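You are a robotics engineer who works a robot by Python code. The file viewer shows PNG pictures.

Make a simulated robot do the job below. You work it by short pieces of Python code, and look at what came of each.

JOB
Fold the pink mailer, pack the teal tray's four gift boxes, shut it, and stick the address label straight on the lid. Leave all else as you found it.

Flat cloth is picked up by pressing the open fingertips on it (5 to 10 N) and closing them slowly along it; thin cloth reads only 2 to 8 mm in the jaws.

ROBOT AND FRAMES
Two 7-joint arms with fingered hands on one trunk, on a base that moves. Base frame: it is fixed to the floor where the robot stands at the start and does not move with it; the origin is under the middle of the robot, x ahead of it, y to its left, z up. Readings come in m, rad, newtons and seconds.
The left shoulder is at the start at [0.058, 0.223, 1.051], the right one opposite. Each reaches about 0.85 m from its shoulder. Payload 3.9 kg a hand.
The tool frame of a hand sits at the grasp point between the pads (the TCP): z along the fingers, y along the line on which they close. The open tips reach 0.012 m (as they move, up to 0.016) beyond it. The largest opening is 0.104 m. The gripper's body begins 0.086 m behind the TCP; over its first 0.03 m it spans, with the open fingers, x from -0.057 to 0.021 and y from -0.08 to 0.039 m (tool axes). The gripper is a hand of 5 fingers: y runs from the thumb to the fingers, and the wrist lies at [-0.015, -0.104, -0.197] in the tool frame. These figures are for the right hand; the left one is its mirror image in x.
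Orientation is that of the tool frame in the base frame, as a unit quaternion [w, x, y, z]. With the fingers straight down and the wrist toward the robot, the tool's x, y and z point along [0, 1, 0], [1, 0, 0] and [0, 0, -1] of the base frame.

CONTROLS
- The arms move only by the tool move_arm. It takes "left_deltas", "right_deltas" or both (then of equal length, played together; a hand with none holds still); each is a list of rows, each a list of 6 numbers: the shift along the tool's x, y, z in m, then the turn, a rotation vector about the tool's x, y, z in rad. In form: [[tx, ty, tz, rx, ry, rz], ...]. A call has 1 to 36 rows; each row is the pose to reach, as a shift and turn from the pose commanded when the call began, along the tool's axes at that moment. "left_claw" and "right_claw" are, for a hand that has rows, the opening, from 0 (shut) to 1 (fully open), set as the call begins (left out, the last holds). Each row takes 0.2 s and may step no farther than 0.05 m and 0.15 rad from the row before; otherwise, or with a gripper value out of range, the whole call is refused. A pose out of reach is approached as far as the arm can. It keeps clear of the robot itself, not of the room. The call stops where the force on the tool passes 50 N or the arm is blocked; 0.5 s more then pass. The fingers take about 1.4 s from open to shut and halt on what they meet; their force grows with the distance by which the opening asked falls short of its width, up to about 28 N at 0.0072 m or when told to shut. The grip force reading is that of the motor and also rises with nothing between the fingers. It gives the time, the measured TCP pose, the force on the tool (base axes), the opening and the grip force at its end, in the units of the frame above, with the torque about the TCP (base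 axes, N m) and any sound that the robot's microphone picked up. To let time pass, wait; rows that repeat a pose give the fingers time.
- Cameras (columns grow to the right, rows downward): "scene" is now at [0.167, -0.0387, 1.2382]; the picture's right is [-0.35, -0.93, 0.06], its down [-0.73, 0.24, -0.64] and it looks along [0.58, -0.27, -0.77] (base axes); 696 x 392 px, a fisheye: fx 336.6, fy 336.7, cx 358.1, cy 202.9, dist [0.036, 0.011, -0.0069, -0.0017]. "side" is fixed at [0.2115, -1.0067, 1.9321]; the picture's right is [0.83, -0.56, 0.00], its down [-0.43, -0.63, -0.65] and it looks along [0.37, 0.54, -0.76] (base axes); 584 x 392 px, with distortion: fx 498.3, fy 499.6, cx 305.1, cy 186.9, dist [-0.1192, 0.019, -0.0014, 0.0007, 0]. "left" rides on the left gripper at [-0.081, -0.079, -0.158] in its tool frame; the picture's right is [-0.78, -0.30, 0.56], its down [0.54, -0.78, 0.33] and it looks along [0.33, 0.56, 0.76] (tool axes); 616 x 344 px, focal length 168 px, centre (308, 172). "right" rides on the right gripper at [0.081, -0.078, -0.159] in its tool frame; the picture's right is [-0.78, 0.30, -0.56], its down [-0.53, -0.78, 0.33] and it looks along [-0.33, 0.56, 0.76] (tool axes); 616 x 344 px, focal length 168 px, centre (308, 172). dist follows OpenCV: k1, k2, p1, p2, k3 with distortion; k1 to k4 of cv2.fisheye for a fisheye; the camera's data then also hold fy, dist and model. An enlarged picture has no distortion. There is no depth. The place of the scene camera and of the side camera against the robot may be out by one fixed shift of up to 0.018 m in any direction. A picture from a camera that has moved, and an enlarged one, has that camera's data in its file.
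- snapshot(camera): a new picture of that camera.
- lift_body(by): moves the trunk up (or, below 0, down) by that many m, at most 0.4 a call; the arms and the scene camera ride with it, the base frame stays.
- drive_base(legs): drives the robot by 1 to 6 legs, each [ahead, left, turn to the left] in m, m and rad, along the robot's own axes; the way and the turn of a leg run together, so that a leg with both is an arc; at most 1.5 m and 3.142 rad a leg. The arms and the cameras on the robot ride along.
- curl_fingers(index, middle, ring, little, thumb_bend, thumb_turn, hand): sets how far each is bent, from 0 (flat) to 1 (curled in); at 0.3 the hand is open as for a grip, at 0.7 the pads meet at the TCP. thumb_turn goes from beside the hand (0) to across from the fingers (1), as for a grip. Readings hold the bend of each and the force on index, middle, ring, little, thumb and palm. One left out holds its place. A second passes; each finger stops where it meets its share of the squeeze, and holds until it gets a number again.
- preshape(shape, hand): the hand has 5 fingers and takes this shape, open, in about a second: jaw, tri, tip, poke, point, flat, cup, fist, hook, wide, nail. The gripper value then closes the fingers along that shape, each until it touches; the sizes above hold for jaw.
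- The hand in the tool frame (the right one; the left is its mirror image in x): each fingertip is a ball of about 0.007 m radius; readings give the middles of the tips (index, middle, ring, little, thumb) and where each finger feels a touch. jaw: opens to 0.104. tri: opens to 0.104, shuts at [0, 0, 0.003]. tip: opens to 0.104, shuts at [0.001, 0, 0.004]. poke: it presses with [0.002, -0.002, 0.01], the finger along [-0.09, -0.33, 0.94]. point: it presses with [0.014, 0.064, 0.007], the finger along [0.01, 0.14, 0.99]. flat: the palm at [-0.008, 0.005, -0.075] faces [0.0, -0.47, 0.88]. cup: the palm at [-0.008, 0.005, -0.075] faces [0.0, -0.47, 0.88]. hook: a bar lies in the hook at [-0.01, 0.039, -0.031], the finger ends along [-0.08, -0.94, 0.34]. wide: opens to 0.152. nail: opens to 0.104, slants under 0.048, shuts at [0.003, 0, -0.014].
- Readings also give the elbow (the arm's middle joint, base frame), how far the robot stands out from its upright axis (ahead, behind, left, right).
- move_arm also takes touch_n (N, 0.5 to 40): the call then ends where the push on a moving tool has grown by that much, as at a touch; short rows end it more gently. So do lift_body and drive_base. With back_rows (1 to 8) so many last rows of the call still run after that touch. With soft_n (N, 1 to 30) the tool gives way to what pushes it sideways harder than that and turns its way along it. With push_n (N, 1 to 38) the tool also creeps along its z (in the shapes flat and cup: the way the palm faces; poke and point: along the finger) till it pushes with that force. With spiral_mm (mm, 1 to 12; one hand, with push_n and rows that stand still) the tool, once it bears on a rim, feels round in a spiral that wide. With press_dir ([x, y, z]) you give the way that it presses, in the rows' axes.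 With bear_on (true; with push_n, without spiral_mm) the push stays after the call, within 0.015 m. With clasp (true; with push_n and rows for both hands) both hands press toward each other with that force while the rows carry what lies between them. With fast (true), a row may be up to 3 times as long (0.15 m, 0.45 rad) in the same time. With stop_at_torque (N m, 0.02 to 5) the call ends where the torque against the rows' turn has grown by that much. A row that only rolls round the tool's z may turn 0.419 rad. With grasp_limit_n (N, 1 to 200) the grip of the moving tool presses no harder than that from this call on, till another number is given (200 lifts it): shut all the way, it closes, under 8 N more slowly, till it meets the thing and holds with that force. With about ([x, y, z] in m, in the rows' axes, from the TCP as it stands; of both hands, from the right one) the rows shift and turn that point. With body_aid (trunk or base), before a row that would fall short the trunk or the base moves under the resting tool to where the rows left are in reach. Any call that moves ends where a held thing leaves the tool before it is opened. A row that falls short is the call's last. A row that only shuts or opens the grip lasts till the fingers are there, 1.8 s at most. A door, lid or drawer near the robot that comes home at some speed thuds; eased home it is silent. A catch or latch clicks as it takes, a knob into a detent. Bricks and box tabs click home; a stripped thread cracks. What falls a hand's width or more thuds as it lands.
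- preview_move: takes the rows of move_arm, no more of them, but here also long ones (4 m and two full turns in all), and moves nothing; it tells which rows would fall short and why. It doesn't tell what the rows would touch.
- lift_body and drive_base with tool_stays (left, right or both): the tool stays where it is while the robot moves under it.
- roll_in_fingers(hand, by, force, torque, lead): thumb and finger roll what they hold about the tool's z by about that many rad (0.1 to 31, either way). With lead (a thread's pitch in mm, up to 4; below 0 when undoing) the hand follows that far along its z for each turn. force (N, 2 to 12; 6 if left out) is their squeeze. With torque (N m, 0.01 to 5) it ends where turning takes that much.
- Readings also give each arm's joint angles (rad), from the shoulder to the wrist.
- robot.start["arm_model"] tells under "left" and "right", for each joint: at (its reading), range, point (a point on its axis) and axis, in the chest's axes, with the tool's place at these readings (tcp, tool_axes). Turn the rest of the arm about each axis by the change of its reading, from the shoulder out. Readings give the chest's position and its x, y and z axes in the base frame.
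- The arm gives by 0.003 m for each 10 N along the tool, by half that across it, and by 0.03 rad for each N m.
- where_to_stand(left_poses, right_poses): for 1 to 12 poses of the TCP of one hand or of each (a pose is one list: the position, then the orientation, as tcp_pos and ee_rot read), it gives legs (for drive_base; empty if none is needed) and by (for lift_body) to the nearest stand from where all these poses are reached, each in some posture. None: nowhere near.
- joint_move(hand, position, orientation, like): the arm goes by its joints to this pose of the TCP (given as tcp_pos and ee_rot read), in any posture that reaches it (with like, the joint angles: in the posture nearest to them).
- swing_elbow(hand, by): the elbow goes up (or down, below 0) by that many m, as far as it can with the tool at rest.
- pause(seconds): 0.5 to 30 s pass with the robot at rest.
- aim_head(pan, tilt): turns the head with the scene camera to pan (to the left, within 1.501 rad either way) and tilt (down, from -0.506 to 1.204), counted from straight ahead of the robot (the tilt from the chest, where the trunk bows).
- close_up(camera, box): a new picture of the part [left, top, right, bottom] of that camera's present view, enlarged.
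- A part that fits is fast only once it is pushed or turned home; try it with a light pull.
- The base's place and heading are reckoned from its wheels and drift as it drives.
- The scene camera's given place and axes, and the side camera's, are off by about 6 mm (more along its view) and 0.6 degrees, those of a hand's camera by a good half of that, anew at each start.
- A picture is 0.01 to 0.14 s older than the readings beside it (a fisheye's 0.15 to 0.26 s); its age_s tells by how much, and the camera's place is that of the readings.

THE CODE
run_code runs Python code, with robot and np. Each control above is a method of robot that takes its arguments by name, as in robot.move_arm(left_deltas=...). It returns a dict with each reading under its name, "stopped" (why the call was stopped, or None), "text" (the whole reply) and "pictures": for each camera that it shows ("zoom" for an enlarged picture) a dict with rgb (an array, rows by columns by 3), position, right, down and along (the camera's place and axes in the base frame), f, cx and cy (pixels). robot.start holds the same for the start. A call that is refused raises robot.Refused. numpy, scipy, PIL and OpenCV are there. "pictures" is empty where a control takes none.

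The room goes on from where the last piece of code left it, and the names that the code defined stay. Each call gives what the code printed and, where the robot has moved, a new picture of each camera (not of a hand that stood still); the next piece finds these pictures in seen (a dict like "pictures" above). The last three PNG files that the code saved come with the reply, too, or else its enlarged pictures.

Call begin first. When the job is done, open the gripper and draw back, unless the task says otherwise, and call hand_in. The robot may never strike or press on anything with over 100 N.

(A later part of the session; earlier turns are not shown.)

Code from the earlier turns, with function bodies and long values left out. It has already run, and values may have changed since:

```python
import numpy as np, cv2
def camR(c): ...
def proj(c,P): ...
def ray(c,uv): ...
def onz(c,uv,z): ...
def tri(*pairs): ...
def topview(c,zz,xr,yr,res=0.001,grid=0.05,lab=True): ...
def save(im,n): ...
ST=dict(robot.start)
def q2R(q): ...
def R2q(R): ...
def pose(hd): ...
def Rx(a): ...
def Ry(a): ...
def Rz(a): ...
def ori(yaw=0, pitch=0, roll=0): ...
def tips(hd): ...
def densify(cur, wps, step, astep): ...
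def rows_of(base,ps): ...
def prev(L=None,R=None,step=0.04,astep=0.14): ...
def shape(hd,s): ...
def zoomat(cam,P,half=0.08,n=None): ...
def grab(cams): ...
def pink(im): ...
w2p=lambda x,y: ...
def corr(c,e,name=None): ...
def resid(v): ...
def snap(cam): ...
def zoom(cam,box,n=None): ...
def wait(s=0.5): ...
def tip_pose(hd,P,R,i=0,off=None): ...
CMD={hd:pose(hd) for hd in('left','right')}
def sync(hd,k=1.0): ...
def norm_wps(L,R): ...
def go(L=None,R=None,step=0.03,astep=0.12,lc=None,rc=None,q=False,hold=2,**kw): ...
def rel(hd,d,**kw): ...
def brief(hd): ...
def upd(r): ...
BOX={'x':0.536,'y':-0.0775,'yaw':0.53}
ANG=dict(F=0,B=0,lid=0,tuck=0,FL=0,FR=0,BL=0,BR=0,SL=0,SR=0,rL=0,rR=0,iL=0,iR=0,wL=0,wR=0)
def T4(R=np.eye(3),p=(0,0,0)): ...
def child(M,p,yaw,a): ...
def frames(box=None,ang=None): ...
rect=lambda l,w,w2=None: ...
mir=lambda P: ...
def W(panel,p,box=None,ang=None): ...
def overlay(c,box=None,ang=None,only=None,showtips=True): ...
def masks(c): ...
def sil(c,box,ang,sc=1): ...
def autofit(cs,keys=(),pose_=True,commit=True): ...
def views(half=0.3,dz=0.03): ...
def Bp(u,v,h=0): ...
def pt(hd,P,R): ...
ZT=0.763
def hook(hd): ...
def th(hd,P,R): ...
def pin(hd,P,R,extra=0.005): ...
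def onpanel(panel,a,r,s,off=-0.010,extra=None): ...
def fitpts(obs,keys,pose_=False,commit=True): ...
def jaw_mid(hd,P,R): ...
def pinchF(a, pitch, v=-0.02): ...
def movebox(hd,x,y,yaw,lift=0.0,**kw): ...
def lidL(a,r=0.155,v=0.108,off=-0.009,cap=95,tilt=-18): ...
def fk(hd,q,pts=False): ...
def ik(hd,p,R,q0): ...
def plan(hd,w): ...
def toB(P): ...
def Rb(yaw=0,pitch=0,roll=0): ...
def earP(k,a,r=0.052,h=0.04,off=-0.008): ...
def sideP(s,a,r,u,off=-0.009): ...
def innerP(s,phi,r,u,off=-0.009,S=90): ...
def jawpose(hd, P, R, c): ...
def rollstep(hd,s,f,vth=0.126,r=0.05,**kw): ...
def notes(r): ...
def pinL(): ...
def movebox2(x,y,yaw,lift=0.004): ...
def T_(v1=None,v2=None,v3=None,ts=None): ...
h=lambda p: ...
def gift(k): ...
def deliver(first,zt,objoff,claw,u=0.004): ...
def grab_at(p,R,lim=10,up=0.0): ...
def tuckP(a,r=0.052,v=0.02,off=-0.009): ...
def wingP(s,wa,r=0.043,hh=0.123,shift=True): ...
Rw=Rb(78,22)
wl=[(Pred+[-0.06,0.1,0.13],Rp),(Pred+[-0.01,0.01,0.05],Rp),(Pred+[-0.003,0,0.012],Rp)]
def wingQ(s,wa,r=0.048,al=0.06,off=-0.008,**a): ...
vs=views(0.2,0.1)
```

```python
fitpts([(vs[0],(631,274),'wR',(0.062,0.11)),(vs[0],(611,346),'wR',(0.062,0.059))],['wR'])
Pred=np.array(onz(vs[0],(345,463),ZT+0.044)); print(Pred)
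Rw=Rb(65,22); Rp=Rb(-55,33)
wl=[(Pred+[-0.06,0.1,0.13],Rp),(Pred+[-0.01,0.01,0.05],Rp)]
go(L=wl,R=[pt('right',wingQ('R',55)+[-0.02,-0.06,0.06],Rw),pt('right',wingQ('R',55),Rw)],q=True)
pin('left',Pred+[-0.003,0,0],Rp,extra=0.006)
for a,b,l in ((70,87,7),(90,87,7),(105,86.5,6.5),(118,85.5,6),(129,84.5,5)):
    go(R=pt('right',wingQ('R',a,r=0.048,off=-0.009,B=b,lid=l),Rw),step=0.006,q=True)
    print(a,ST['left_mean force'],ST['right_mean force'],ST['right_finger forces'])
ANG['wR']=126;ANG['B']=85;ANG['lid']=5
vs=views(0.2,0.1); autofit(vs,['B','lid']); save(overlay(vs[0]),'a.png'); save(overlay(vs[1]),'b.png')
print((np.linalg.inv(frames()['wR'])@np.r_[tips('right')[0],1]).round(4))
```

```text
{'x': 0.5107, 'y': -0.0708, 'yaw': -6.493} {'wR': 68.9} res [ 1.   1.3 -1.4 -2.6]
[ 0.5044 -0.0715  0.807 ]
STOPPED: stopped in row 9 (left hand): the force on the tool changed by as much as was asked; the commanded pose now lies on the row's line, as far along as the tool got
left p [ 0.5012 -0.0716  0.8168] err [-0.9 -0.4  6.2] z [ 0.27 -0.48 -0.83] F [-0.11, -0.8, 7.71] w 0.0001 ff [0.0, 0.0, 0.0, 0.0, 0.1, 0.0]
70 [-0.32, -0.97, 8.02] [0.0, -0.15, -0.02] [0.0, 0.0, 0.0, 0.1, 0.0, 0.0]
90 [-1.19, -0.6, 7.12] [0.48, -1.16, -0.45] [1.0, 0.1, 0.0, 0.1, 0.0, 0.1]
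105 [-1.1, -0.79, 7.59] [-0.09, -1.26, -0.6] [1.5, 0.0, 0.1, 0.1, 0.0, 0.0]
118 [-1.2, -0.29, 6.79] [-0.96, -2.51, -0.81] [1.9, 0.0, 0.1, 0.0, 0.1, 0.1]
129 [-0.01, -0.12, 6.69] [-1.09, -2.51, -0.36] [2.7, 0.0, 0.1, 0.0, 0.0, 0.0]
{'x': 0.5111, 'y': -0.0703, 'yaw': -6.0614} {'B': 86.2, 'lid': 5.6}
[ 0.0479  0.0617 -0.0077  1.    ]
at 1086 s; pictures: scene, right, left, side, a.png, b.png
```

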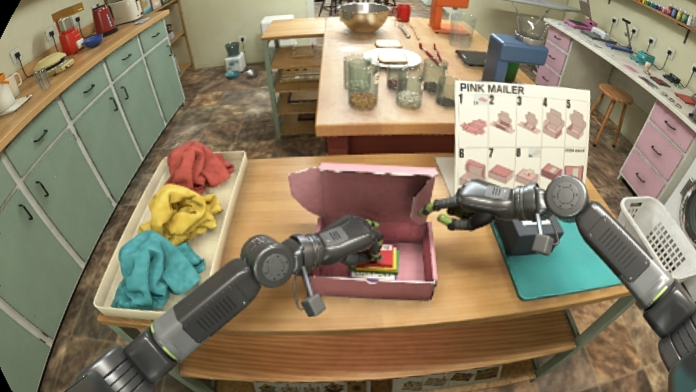

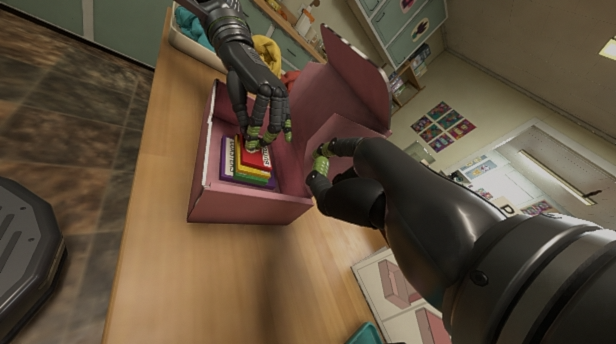

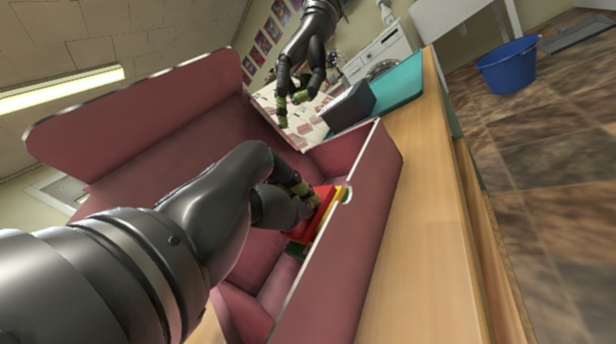

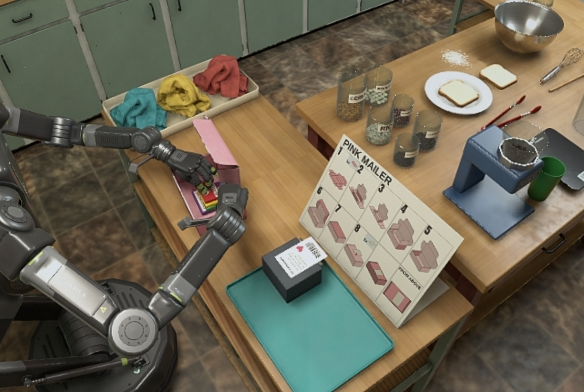

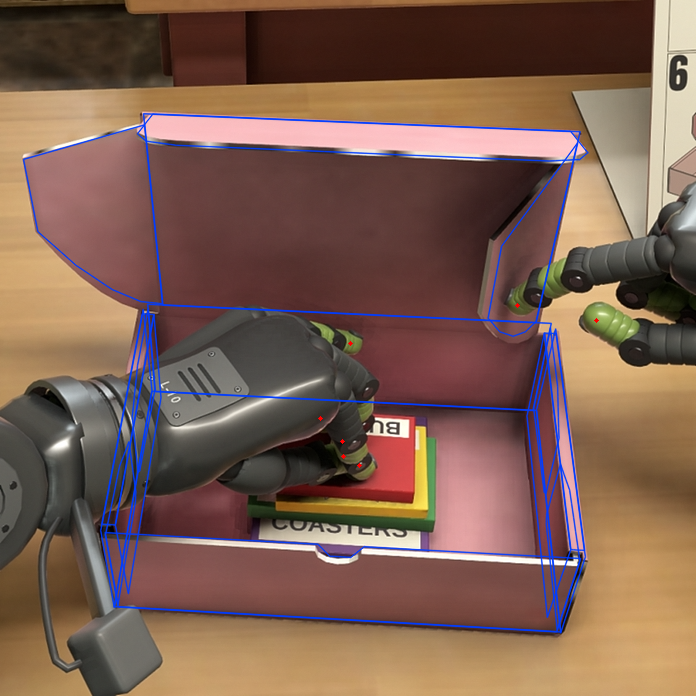

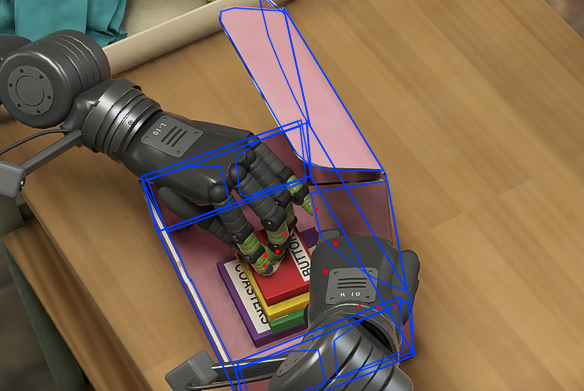

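```python
go(R=[pt('right',wingQ('R',a,r=0.048,off=-0.01,B=86,lid=6.5),Rw) for a in (110,90,68)],step=0.01,q=True)
print(ST['right_mean force'])
rel('left',[0,0,0.015],step=0.005,q=True)
go(L=[wl[1],wl[0]],R=[(CMD['right'][0]+[-0.03,-0.05,0.05],Rw),([0.42,-0.32,1.0],Rb(55,25))],q=True)
go(L=([0.45,0.17,0.98],Rb(-70,22)),q=True)
shape('left','point'); shape('right','jaw'); go(R=CMD['right'],rc=0.0,hold=3,q=True)
ANG['wR']=87
vs=views(0.2,0.1); autofit(vs,['B','lid','tuck','wL']); save(overlay(vs[0]),'a.png'); save(overlay(vs[1]),'b.png')
```

```text
[0.19, 0.3, -0.1]
{'x': 0.511, 'y': -0.0693, 'yaw': -6.3739} {'B': 87.1, 'lid': 6.4, 'tuck': 61.9, 'wL': 5.1}
at 1100 s; pictures: scene, right, left, side, a.png, b.png
```

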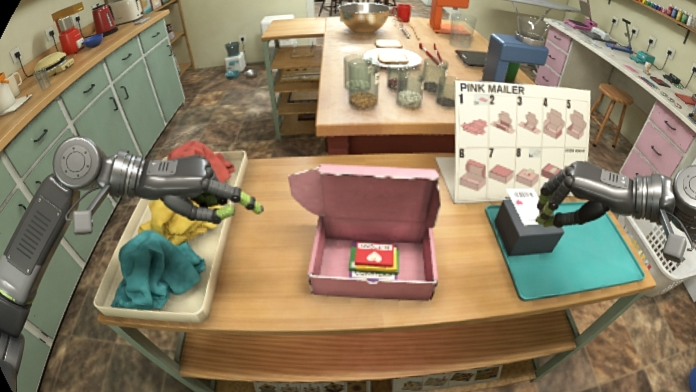

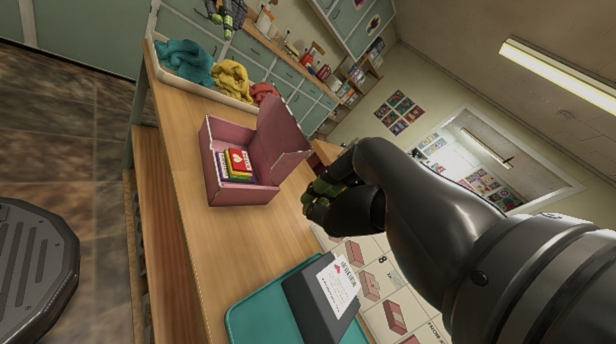

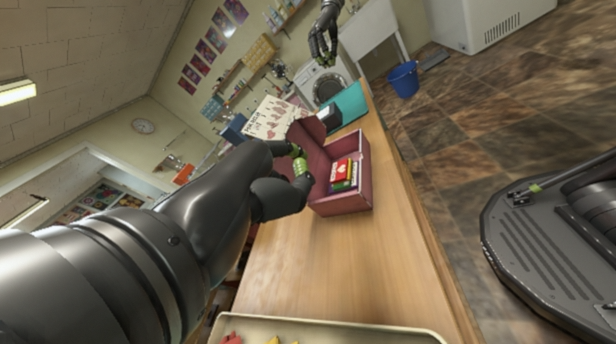

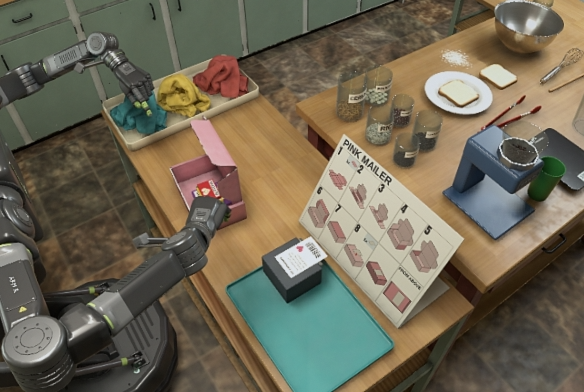

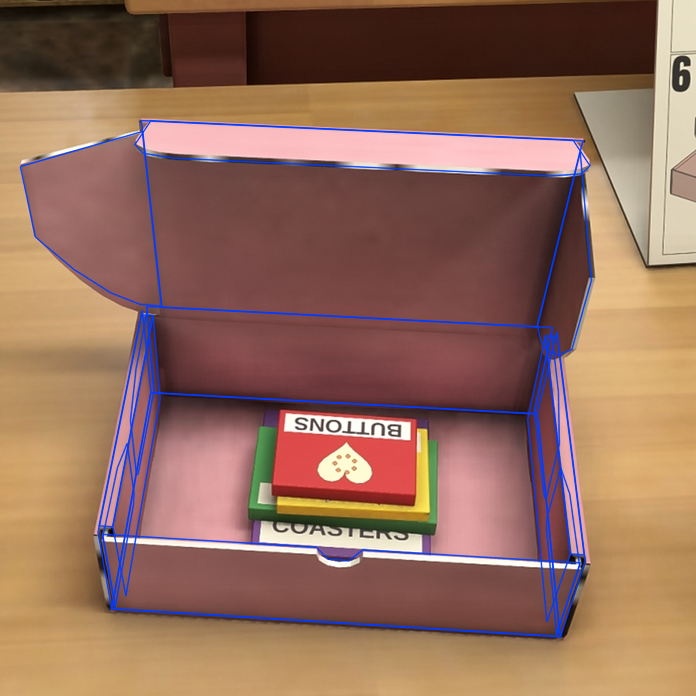

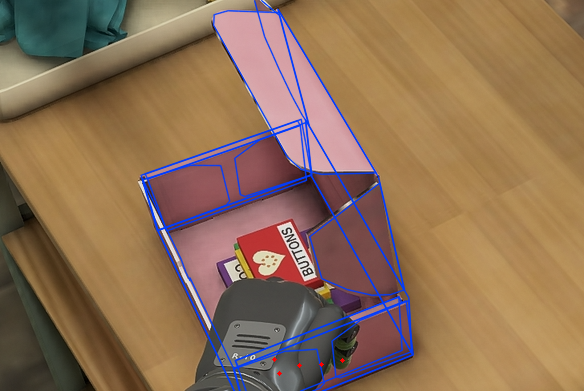

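```python
Pred=np.array(onz(vs[0],(345,464),ZT+0.044)); print(Pred)
Rw=Rb(-78,22); Rp=Rb(30,22)
wr=[(Pred+[-0.09,-0.06,0.11],Rp),(Pred+[-0.015,-0.005,0.05],Rp)]
P0=wingQ('L',5,r=0.05)
wl=[pt('left',P0+[0.016,0.06,0.04],Rw),pt('left',P0+[0.014,0,0],Rw)]
plan('left',wl); plan('right',wr)
go(L=wl[0],R=wr[0],q=True); go(L=wl[1],R=wr[1],q=True)
pin('right',Pred+[-0.003,0,0],Rp,extra=0.007)
for a,b,l in ((5,87,6.5),(15,90,8),(30,91.5,10.5),(45,91.5,10.7),(60,91,10.5)):
    go(L=pt('left',wingQ('L',a,r=0.05,off=-0.009,B=b,lid=l),Rw),step=0.006,q=True)
    print(a,ST['left_mean force'],ST['right_mean force'],ST['left_finger forces'])
ANG['wL']=58;ANG['B']=91;ANG['lid']=10.5
vs=views(0.2,0.1); autofit(vs,['B','lid','wL']); save(overlay(vs[0]),'a.png'); save(overlay(vs[1]),'b.png')
print((np.linalg.inv(frames()['wL'])@np.r_[tips('left')[0],1]).round(4))
```

```text
[ 0.5061 -0.0707  0.807 ]
[ 1.31  0.36 -0.71  0.4   1.81 -1.56 -1.57] err 0.000 0.00 elbow [0.33 0.33 1.07] wrist [0.625 0.368 1.055]
[ 1.21  0.3  -0.72  0.5   1.79 -1.43 -1.53] err 0.000 0.00 elbow [0.32 0.31 1.04] wrist [0.623 0.308 1.015]
[-0.88  2.57  0.3   2.42  2.86  0.95 -0.7 ] err 0.004 0.04 elbow [ 0.26 -0.39  1.3 ] wrist [ 0.265 -0.225  1.054]
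[-1.15  2.57  0.55  2.08  2.86  0.73 -0.77] err 0.025 0.11 elbow [ 0.29 -0.39  1.24] wrist [ 0.346 -0.201  1.009]
STOPPED: stopped in row 8 (right hand): the force on the tool changed by as much as was asked; the commanded pose now lies on the row's line, as far along as the tool got
right p [ 0.5023 -0.0726  0.819 ] err [0.6 0.6 6.6] z [ 0.35  0.15 -0.92] F [-2.46, -1.87, 10.05] w 0.0001 ff [0.0, 0.1, 0.0, 0.0, 19.7, 0.1]
5 [0.2, -0.15, -0.15] [-2.64, -1.81, 10.34] [0.1, 0.0, 0.0, 0.0, 0.0, 0.1]
15 [1.71, 0.05, -0.22] [-2.01, -1.42, 9.95] [1.5, 0.0, 0.0, 0.0, 0.0, 0.0]
30 [3.17, 0.26, -0.43] [-2.2, -1.66, 9.94] [2.8, 0.0, 0.0, 0.0, 0.1, 0.1]
45 [2.51, 0.28, 0.91] [-1.54, -1.33, 9.79] [2.4, 0.0, 0.0, 0.0, 0.0, 0.1]
60 [2.04, 1.15, 1.09] [-1.14, -1.21, 9.37] [2.2, 0.0, 0.0, 0.0, 0.0, 0.0]
{'x': 0.5113, 'y': -0.0685, 'yaw': -6.5281} {'B': 91.7, 'lid': 12.2, 'wL': 58.9}
[ 0.0496 -0.0628 -0.011   1.    ]
at 1118 s; pictures: scene, right, left, side, a.png, b.png
```

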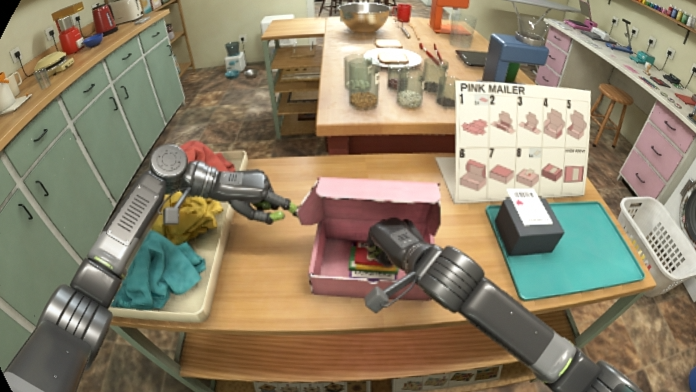

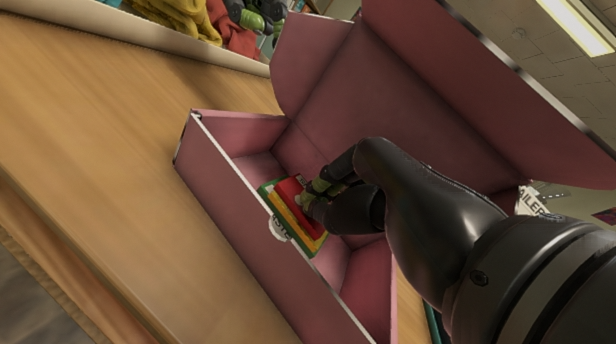

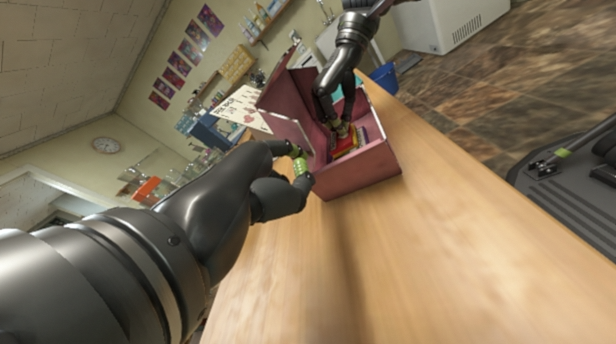

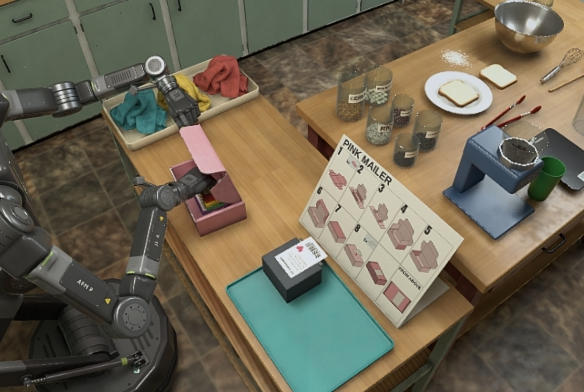

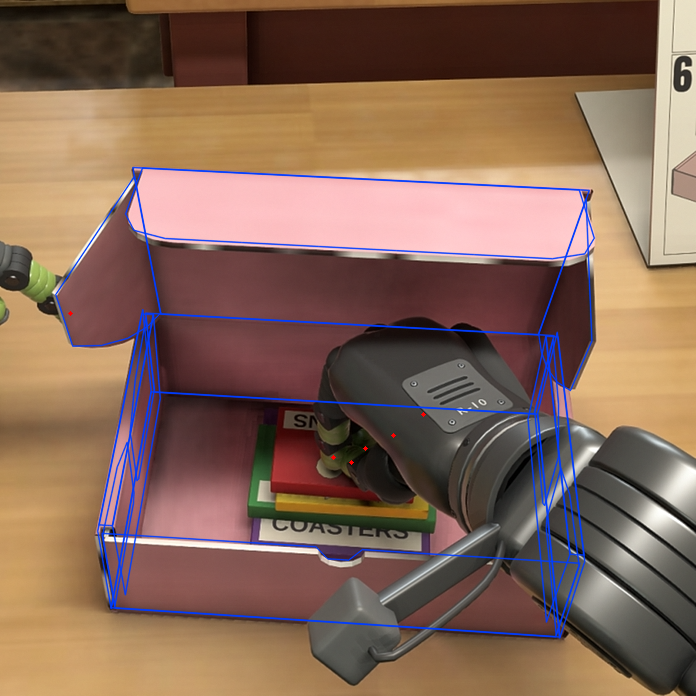

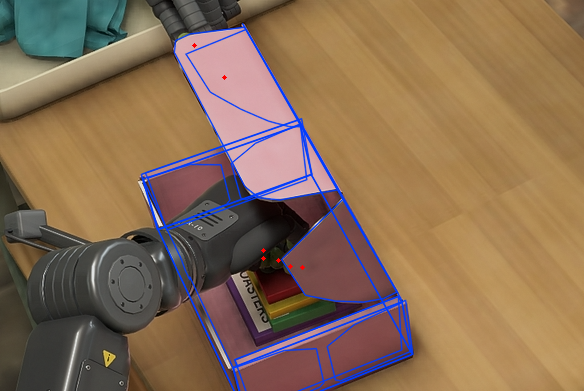

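```python
for a,b,l,hd_ in ((75,90.8,10.8,-75),(90,89,9.5,-70),(105,87.5,8,-65),(118,86.5,7,-62),(131,85.5,6,-60)):
    go(L=pt('left',wingQ('L',a,r=0.048,off=-0.009,B=b,lid=l),Rb(hd_,22)),step=0.006,q=True)
    print(a,ST['left_mean force'],ST['right_mean force'],ST['left_finger forces'])
ANG['wL']=130;ANG['B']=86;ANG['lid']=6
vs=views(0.2,0.1); autofit(vs,['B','lid']); save(overlay(vs[0]),'a.png'); save(overlay(vs[1]),'b.png')
print((np.linalg.inv(frames()['wL'])@np.r_[tips('left')[0],1]).round(4))
```

```text
75 [1.26, 1.57, -0.12] [-0.82, -0.92, 9.08] [1.5, 0.0, 0.0, 0.0, 0.0, 0.0]
90 [0.15, 1.43, 0.66] [-0.61, -1.0, 8.89] [1.6, 0.0, 0.0, 0.1, 0.1, 0.0]
105 [0.06, 1.32, 0.25] [-0.4, -1.17, 8.54] [1.7, 0.1, 0.0, 0.0, 0.0, 0.1]
118 [-0.8, 2.02, -0.19] [-0.4, -0.71, 8.57] [2.1, 0.0, 0.1, 0.0, 0.0, 0.1]
131 [-0.79, 2.48, -0.49] [-0.38, -0.64, 8.26] [2.7, 0.0, 0.0, 0.0, 0.0, 0.0]
{'x': 0.5109, 'y': -0.0686, 'yaw': -6.7185} {'B': 85.4, 'lid': 6.2}
[ 0.0483 -0.0616 -0.0126  1.    ]
at 1125 s; pictures: scene, left, side, a.png, b.png
```

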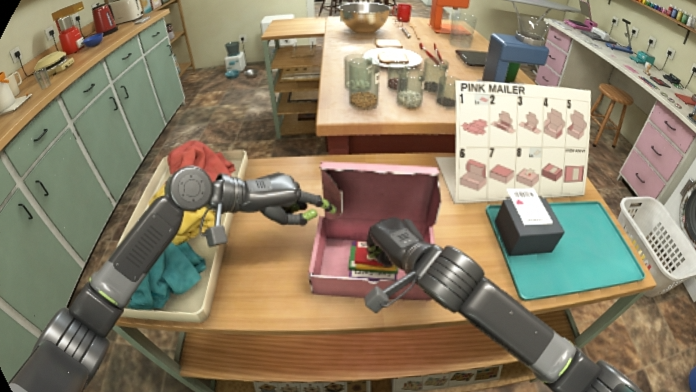

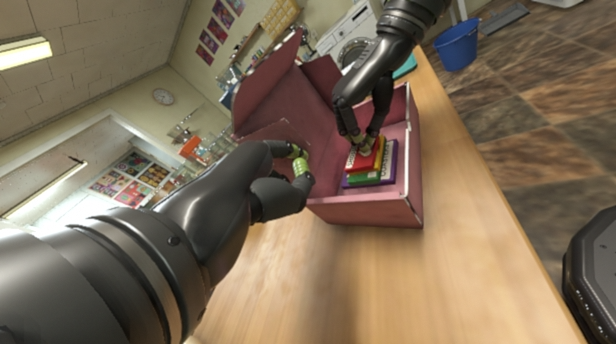

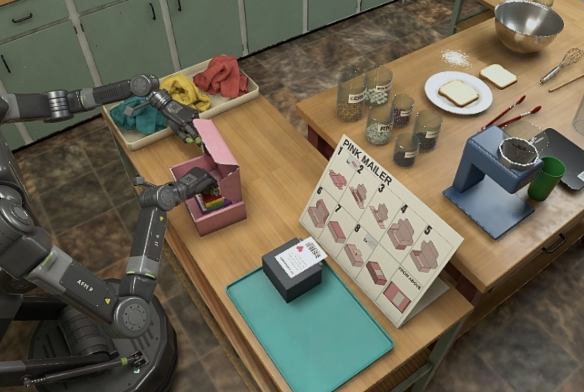

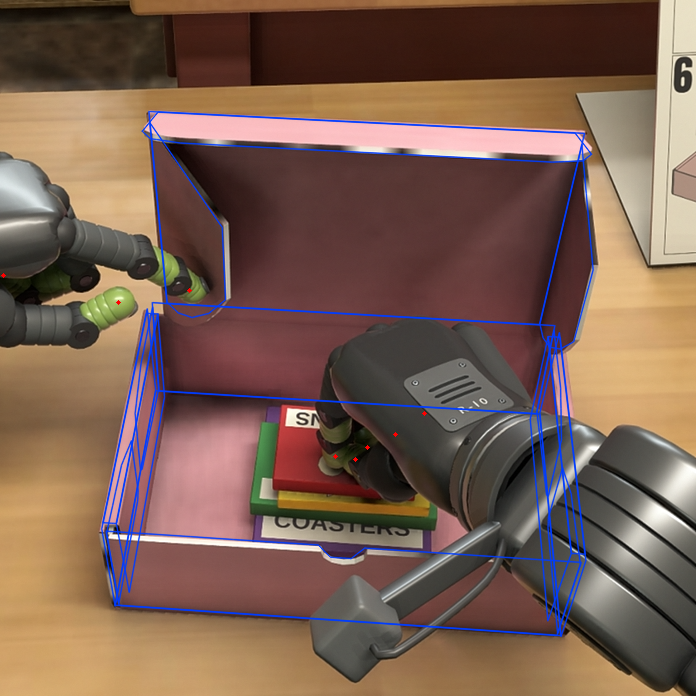

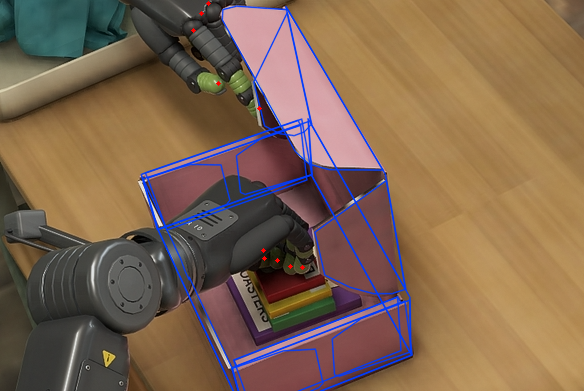

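```python
Rw=Rb(-60,22)
go(L=[pt('left',wingQ('L',a,r=0.048,off=-0.01,B=86,lid=6.5),Rw) for a in (110,90,68)],step=0.01,q=True)
print(ST['left_mean force'])
rel('right',[0,0,0.015],step=0.005,q=True)
go(R=[wr[1],wr[0]],L=[(CMD['left'][0]+[-0.03,0.05,0.05],Rw),([0.42,0.17,1.0],Rb(-50,22))],q=True)
go(R=([0.40,-0.34,1.0],ori(10,10)),q=True)
ANG['wL']=87
vs=views(0.2,0.1); autofit(vs,['B','lid','tuck']); save(overlay(vs[0]),'a.png'); save(overlay(vs[1]),'b.png')
print(ST['right_joint angles'],ST['left_joint angles'])
```

```text
[0.29, 0.16, -0.17]
{'x': 0.5114, 'y': -0.0693, 'yaw': -6.3072} {'B': 87.1, 'lid': 6.4, 'tuck': 60.8}
[-0.089, 1.323, 0.37, 2.328, 1.141, -1.178, 0.531] [0.646, 1.084, -0.44, 2.176, 1.541, -0.946, -0.216]
at 1133 s; pictures: scene, right, left, side, a.png, b.png
```

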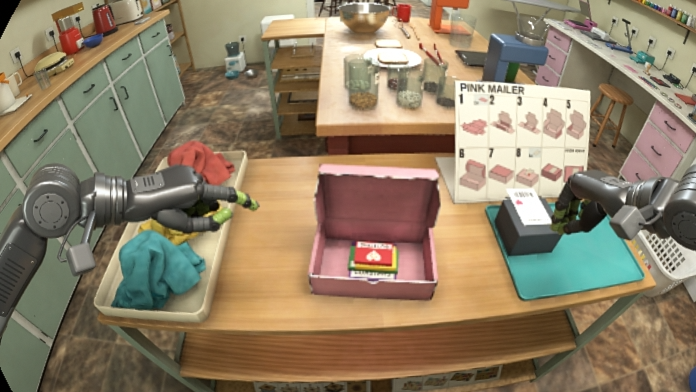

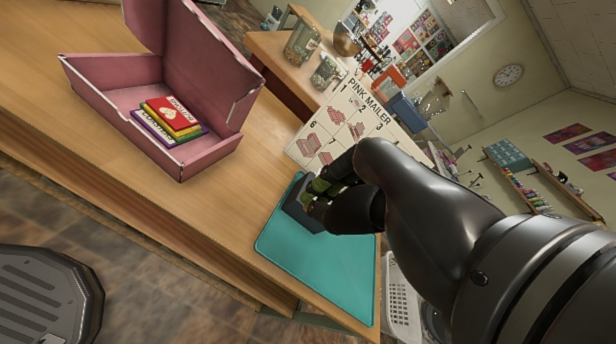

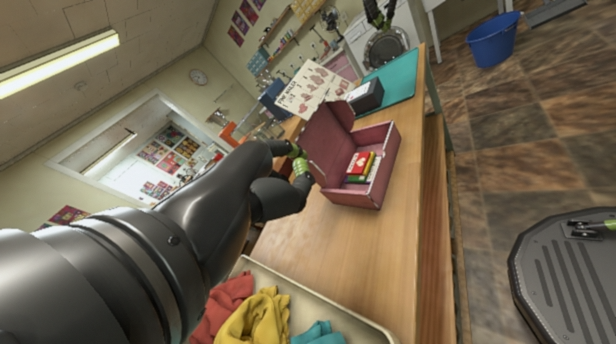

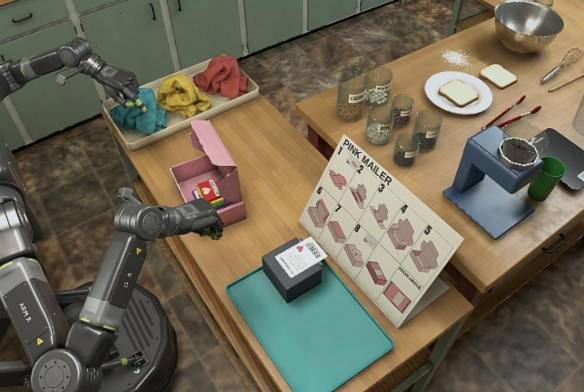

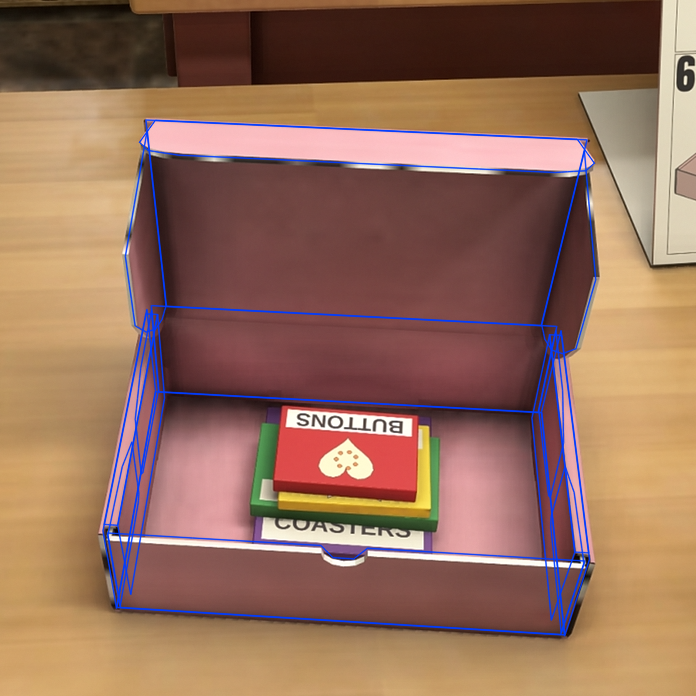

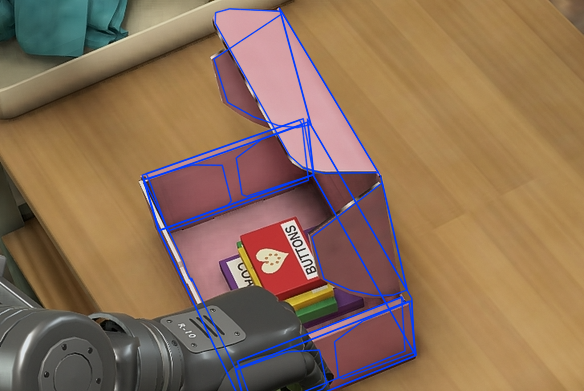

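```python
shape('right','point')
def lidP(e,al,v=-0.01,B=91,off=-0.009): return W('lid',(al,v,off),ang={'B':B,'lid':180-e-B})
Rr=Rb(85,20)
wr=[pt('right',Bp(0.04,-0.2,0.28),Rb(60,15)),pt('right',Bp(0.105,-0.09,0.25),Rr),pt('right',Bp(0.095,-0.01,0.19),Rr)]
arc=[pt('right',lidP(e,0.12),Rr) for e in (85,70,55,40)]+[pt('right',lidP(36,0.045),Rr),pt('right',lidP(0,0.1),Rr)]
prev(R=wr+arc); plan('right',wr+arc)
```

```text
every row is in reach
right fingertips at the last pose, as now bent (base frame): [[0.481, -0.077, 0.846], [0.488, -0.166, 0.868], [0.501, -0.174, 0.872], [0.514, -0.178, 0.876], [0.468, -0.114, 0.859]]
[-0.84  1.92  0.8   1.6   2.53 -0.81 -1.01] err 0.000 0.00 elbow [ 0.13 -0.52  1.22] wrist [ 0.426 -0.461  1.191]
[-1.15  2.39  0.93  1.15  2.86 -0.96 -1.45] err 0.021 0.16 elbow [ 0.26 -0.43  1.23] wrist [ 0.553 -0.371  1.173]
[-1.15  2.52  0.83  1.34  2.86 -0.65 -1.37] err 0.031 0.23 elbow [ 0.29 -0.4   1.24] wrist [ 0.54 -0.28  1.13]
[-1.15  2.47  0.85  1.41  2.86 -0.65 -1.39] err 0.024 0.19 elbow [ 0.28 -0.41  1.24] wrist [ 0.526 -0.284  1.124]
[-1.15  2.41  0.85  1.51  2.86 -0.61 -1.41] err 0.018 0.15 elbow [ 0.27 -0.43  1.23] wrist [ 0.506 -0.287  1.112]
[-1.15  2.37  0.83  1.61  2.86 -0.56 -1.43] err 0.016 0.13 elbow [ 0.26 -0.44  1.23] wrist [ 0.483 -0.288  1.097]
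[-1.15  2.34  0.79  1.7   2.86 -0.49 -1.46] err 0.016 0.13 elbow [ 0.25 -0.45  1.23] wrist [ 0.46  -0.285  1.079]
[-1.15  2.5   0.69  1.58  2.86 -0.4  -1.42] err 0.041 0.29 elbow [ 0.28 -0.41  1.24] wrist [ 0.486 -0.264  1.066]
[-1.15  2.42  0.64  1.78  2.86 -0.28 -1.47] err 0.036 0.25 elbow [ 0.27 -0.43  1.23] wrist [ 0.434 -0.264  1.038]
at 1135 s; pictures: scene, side
```

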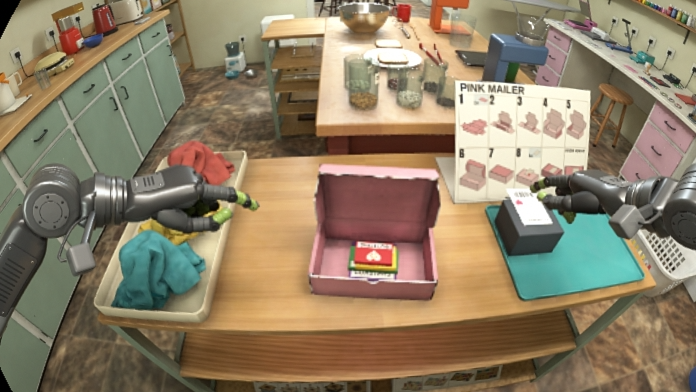

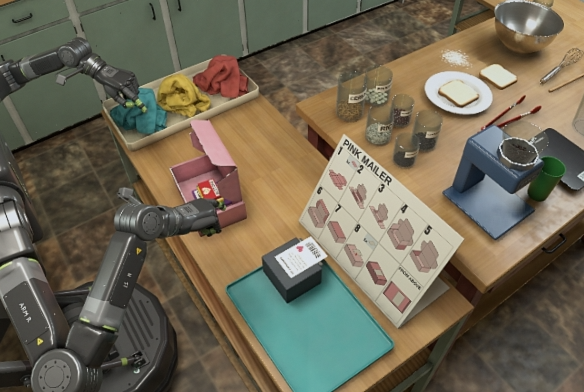

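```python
go(R=wr[:2],q=True); go(R=wr[2],step=0.015,touch_n=3)
for e in (85,78,71,64,56):
    go(R=pt('right',lidP(e,0.12),Rr),step=0.008,q=True,touch_n=5)
    print(e,ST['right_mean force'],ST['right_finger forces'])
ANG['B']=91; ANG['lid']=89-56
vs=views(0.2,0.08); save(overlay(vs[0]),'a.png'); save(overlay(vs[1]),'b.png')
```

```text
right p [ 0.6059 -0.1509  0.9321] err [-0.2  0.1  0.2] z [ 0.07  0.33 -0.94] F [-0.46, 0.2, -0.29] w 0.0001 ff [0.0, 0.0, 0.0, 0.1, 0.0, 0.0]
85 [0.16, -0.09, -0.4] [0.1, 0.0, 0.0, 0.1, 0.5, 0.0]
78 [0.31, -0.15, -0.06] [0.0, 0.1, 0.0, 0.1, 0.4, 0.0]
71 [0.75, 0.22, 0.46] [0.1, 0.0, 0.0, 0.0, 0.6, 0.0]
64 [0.7, -0.6, 0.37] [0.4, 0.0, 0.0, 0.0, 0.2, 0.0]
56 [0.74, 0.04, 0.51] [1.0, 0.1, 0.1, 0.1, 0.0, 0.0]
at 1151 s; pictures: scene, right, side, a.png, b.png
```

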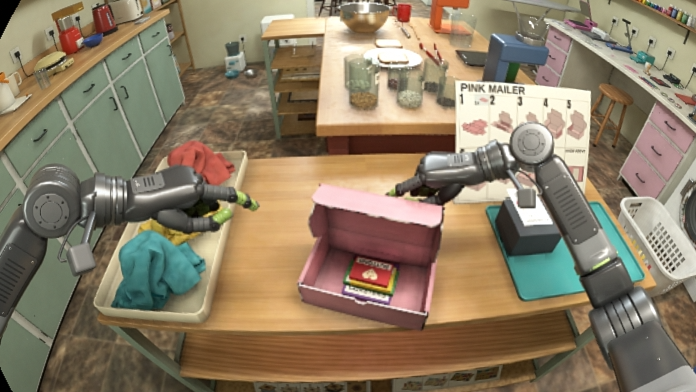

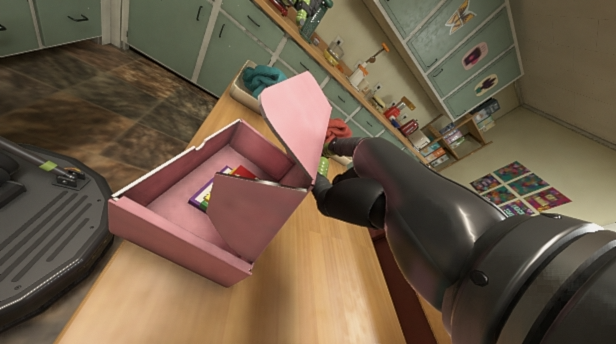

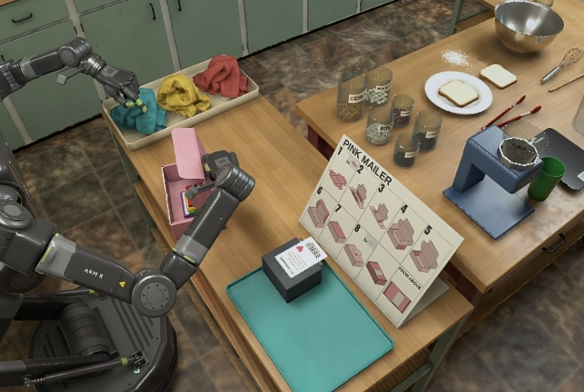

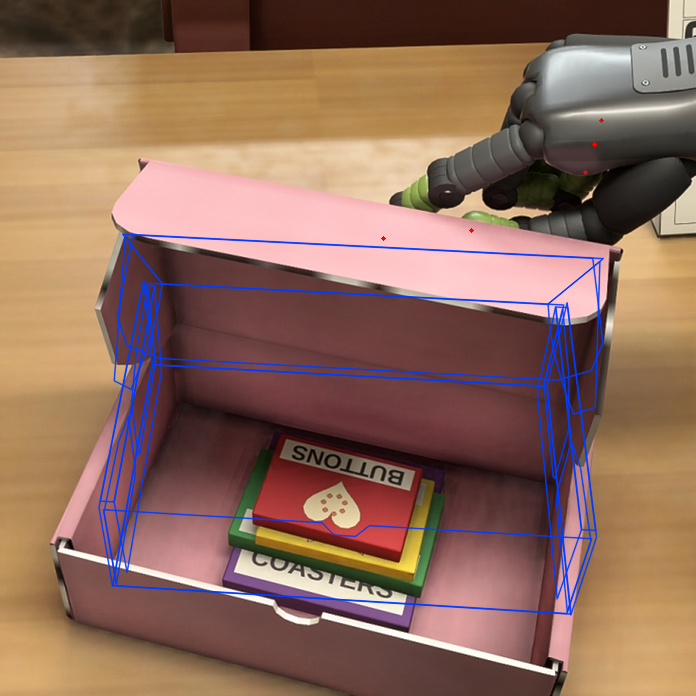

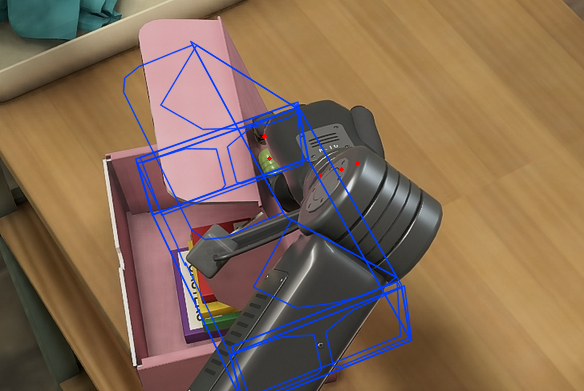

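```python
BOX.update(x=0.47,y=-0.066,yaw=-14); ANG['lid']=18
vs=views(0.22,0.06); autofit(vs,['B','lid']); autofit(vs,['B','lid','tuck']); save(overlay(vs[0]),'a.png'); save(overlay(vs[1]),'b.png')
print([Bp(u_,v_,0).round(3) for u_,v_ in((-0.074,0.117),(-0.074,-0.117),(0.074,0.117),(0.074,-0.117))])
print((np.linalg.inv(frames()['lid'])@np.r_[tips('right')[0],1]).round(4))
```

```text
{'x': 0.4679, 'y': -0.0596, 'yaw': -17.423} {'B': 89.1, 'lid': 13.0}
{'x': 0.468, 'y': -0.0596, 'yaw': -17.3783} {'B': 89.1, 'lid': 12.8, 'tuck': 63.3}
[array([0.432, 0.074, 0.763]), array([ 0.362, -0.149,  0.763]), array([0.574, 0.03 , 0.763]), array([ 0.504, -0.193,  0.763])]
[ 0.105  -0.0042 -0.0051  1.    ]
at 1151 s; pictures: a.png, b.png
```

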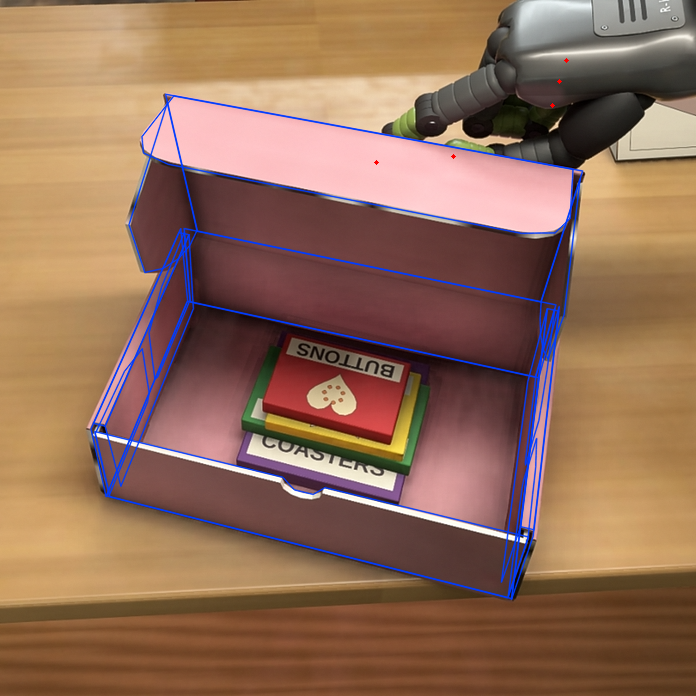

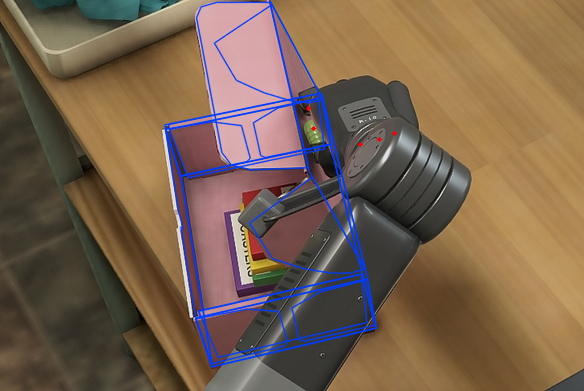

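```python
rel('right',[0.035,-0.005,0.01],step=0.01,q=True)
Rq=ori(35,12)
P0=Bp(-0.0735-0.007-0.012,-0.098,0.04)
d=Rz(BOX['yaw']+6)@np.array([1,0,0])
wr=[(CMD['right'][0]+[0,-0.06,0.08],Rr),pt('right',[0.46,-0.28,1.0],ori(55,15)),pt('right',P0+[-0.015,-0.03,0.12],Rq),pt('right',P0,Rq)]
prev(R=wr+[pt('right',P0+0.07*d,Rq)])
```

```text
right hand would fall short: row 3, 4 (row 3: joint 4 at its end (1 is at the shoulder); short by 0.048 m and 0.087 rad; another posture of the arm reaches the last pose; with body_aid the robot looks for a place from which the rows are in reach)
right fingertips at the last pose, as now bent (base frame): [[0.419, -0.14, 0.803], [0.367, -0.206, 0.845], [0.373, -0.22, 0.849], [0.378, -0.231, 0.853], [0.386, -0.158, 0.823]]
at 1152 s; pictures: scene, right, side
```

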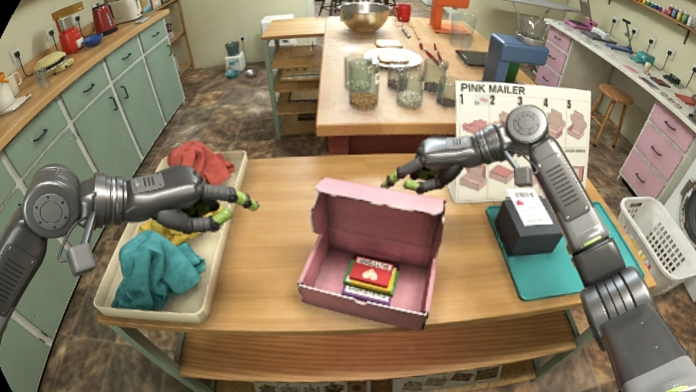

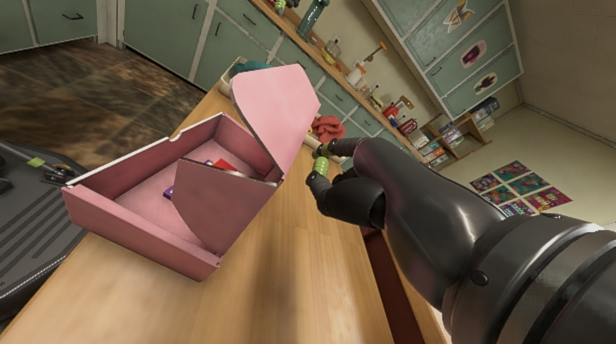

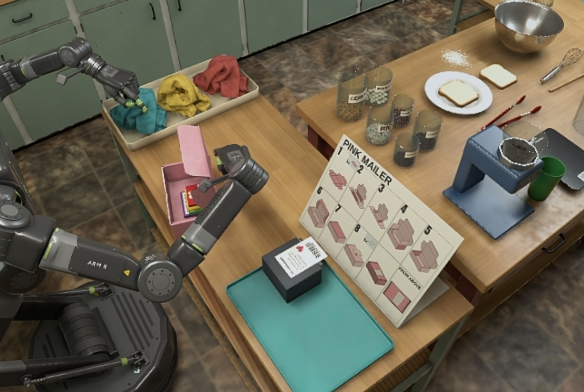

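```python
go(R=[(CMD['right'][0]+[0.0,-0.05,0.07],Rr),pt('right',[0.53,-0.26,1.02],Rr)],q=True)
Rq=ori(-52,18)
wl=[pt('left',[0.37,0.03,0.93],Rq),pt('left',P0+[-0.012,0.02,0.08],Rq),pt('left',P0,Rq)]
prev(L=wl+[pt('left',P0+0.07*d,Rq)]); plan('left',wl)
```

```text
every row is in reach
left fingertips at the last pose, as now bent (base frame): [[0.416, -0.137, 0.806], [0.382, -0.057, 0.84], [0.392, -0.043, 0.843], [0.401, -0.036, 0.848], [0.389, -0.109, 0.822]]
[ 0.42  0.88 -0.61  2.47  0.84 -1.04  0.23] err 0.000 0.00 elbow [0.12 0.47 0.96] wrist [0.257 0.222 1.066]
[ 0.39  0.39 -0.95  2.36  0.29 -1.25  0.33] err 0.000 0.00 elbow [0.14 0.33 0.87] wrist [0.225 0.086 1.019]
[ 0.3   0.38 -1.01  2.13  0.19 -0.98  0.29] err 0.000 0.00 elbow [0.11 0.33 0.86] wrist [0.237 0.066 0.939]
at 1154 s; pictures: scene, right, side
```

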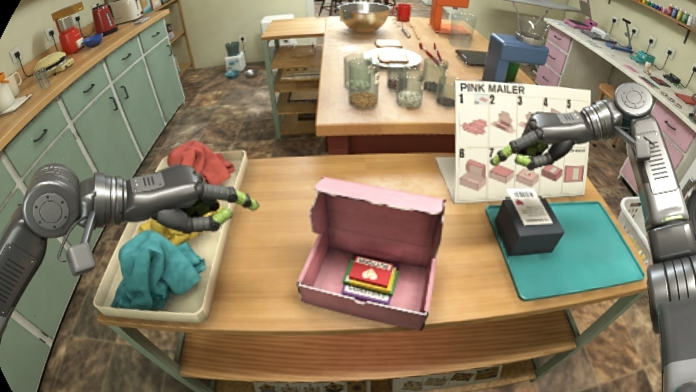

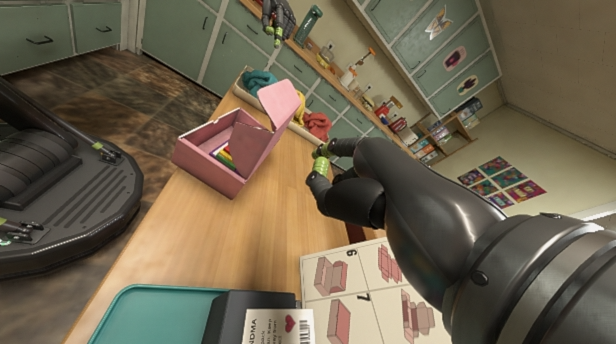

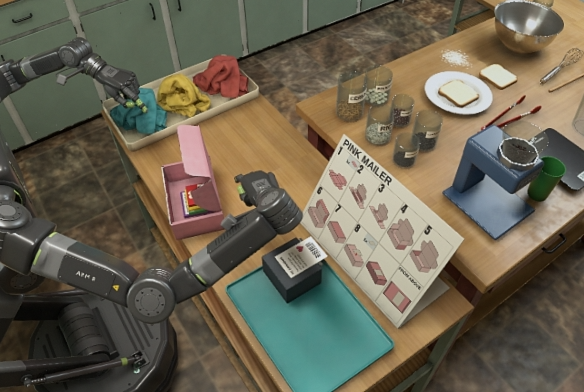

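```python
go(L=wl[:2],q=True); go(L=wl[2],step=0.015,touch_n=3)
go(L=pt('left',P0+0.06*d,Rq),step=0.005,touch_n=5)
rel('left',-0.015*d,step=0.008,q=True)
BOX.update(x=0.498,y=-0.066,yaw=-7); ANG['lid']=8;ANG['B']=87
vs=views(0.22,0.08); autofit(vs,['B','lid']); autofit(vs,['B','lid','tuck']); save(overlay(vs[0]),'a.png'); save(overlay(vs[1]),'b.png')
```

```text
left p [ 0.322  -0.0677  0.7832] err [-1.3  1.3 -0.5] z [ 0.19 -0.24 -0.95] F [-0.11, 0.12, -0.12] w 0.096 ff [0.1, 0.1, 0.0, 0.0, 0.1, 0.1]
left p [ 0.3818 -0.0823  0.785 ] err [-0.8 -1.   1.1] z [ 0.19 -0.25 -0.95] F [-0.64, 0.18, 0.52] w 0.0 ff [0.9, 0.1, 0.0, 0.1, 0.0, 0.1]
{'x': 0.4986, 'y': -0.0668, 'yaw': -6.0415} {'B': 88.8, 'lid': 7.5}
{'x': 0.4982, 'y': -0.0668, 'yaw': -6.2771} {'B': 89.2, 'lid': 6.9, 'tuck': 62.0}
at 1165 s; pictures: scene, left, side, a.png, b.png
```

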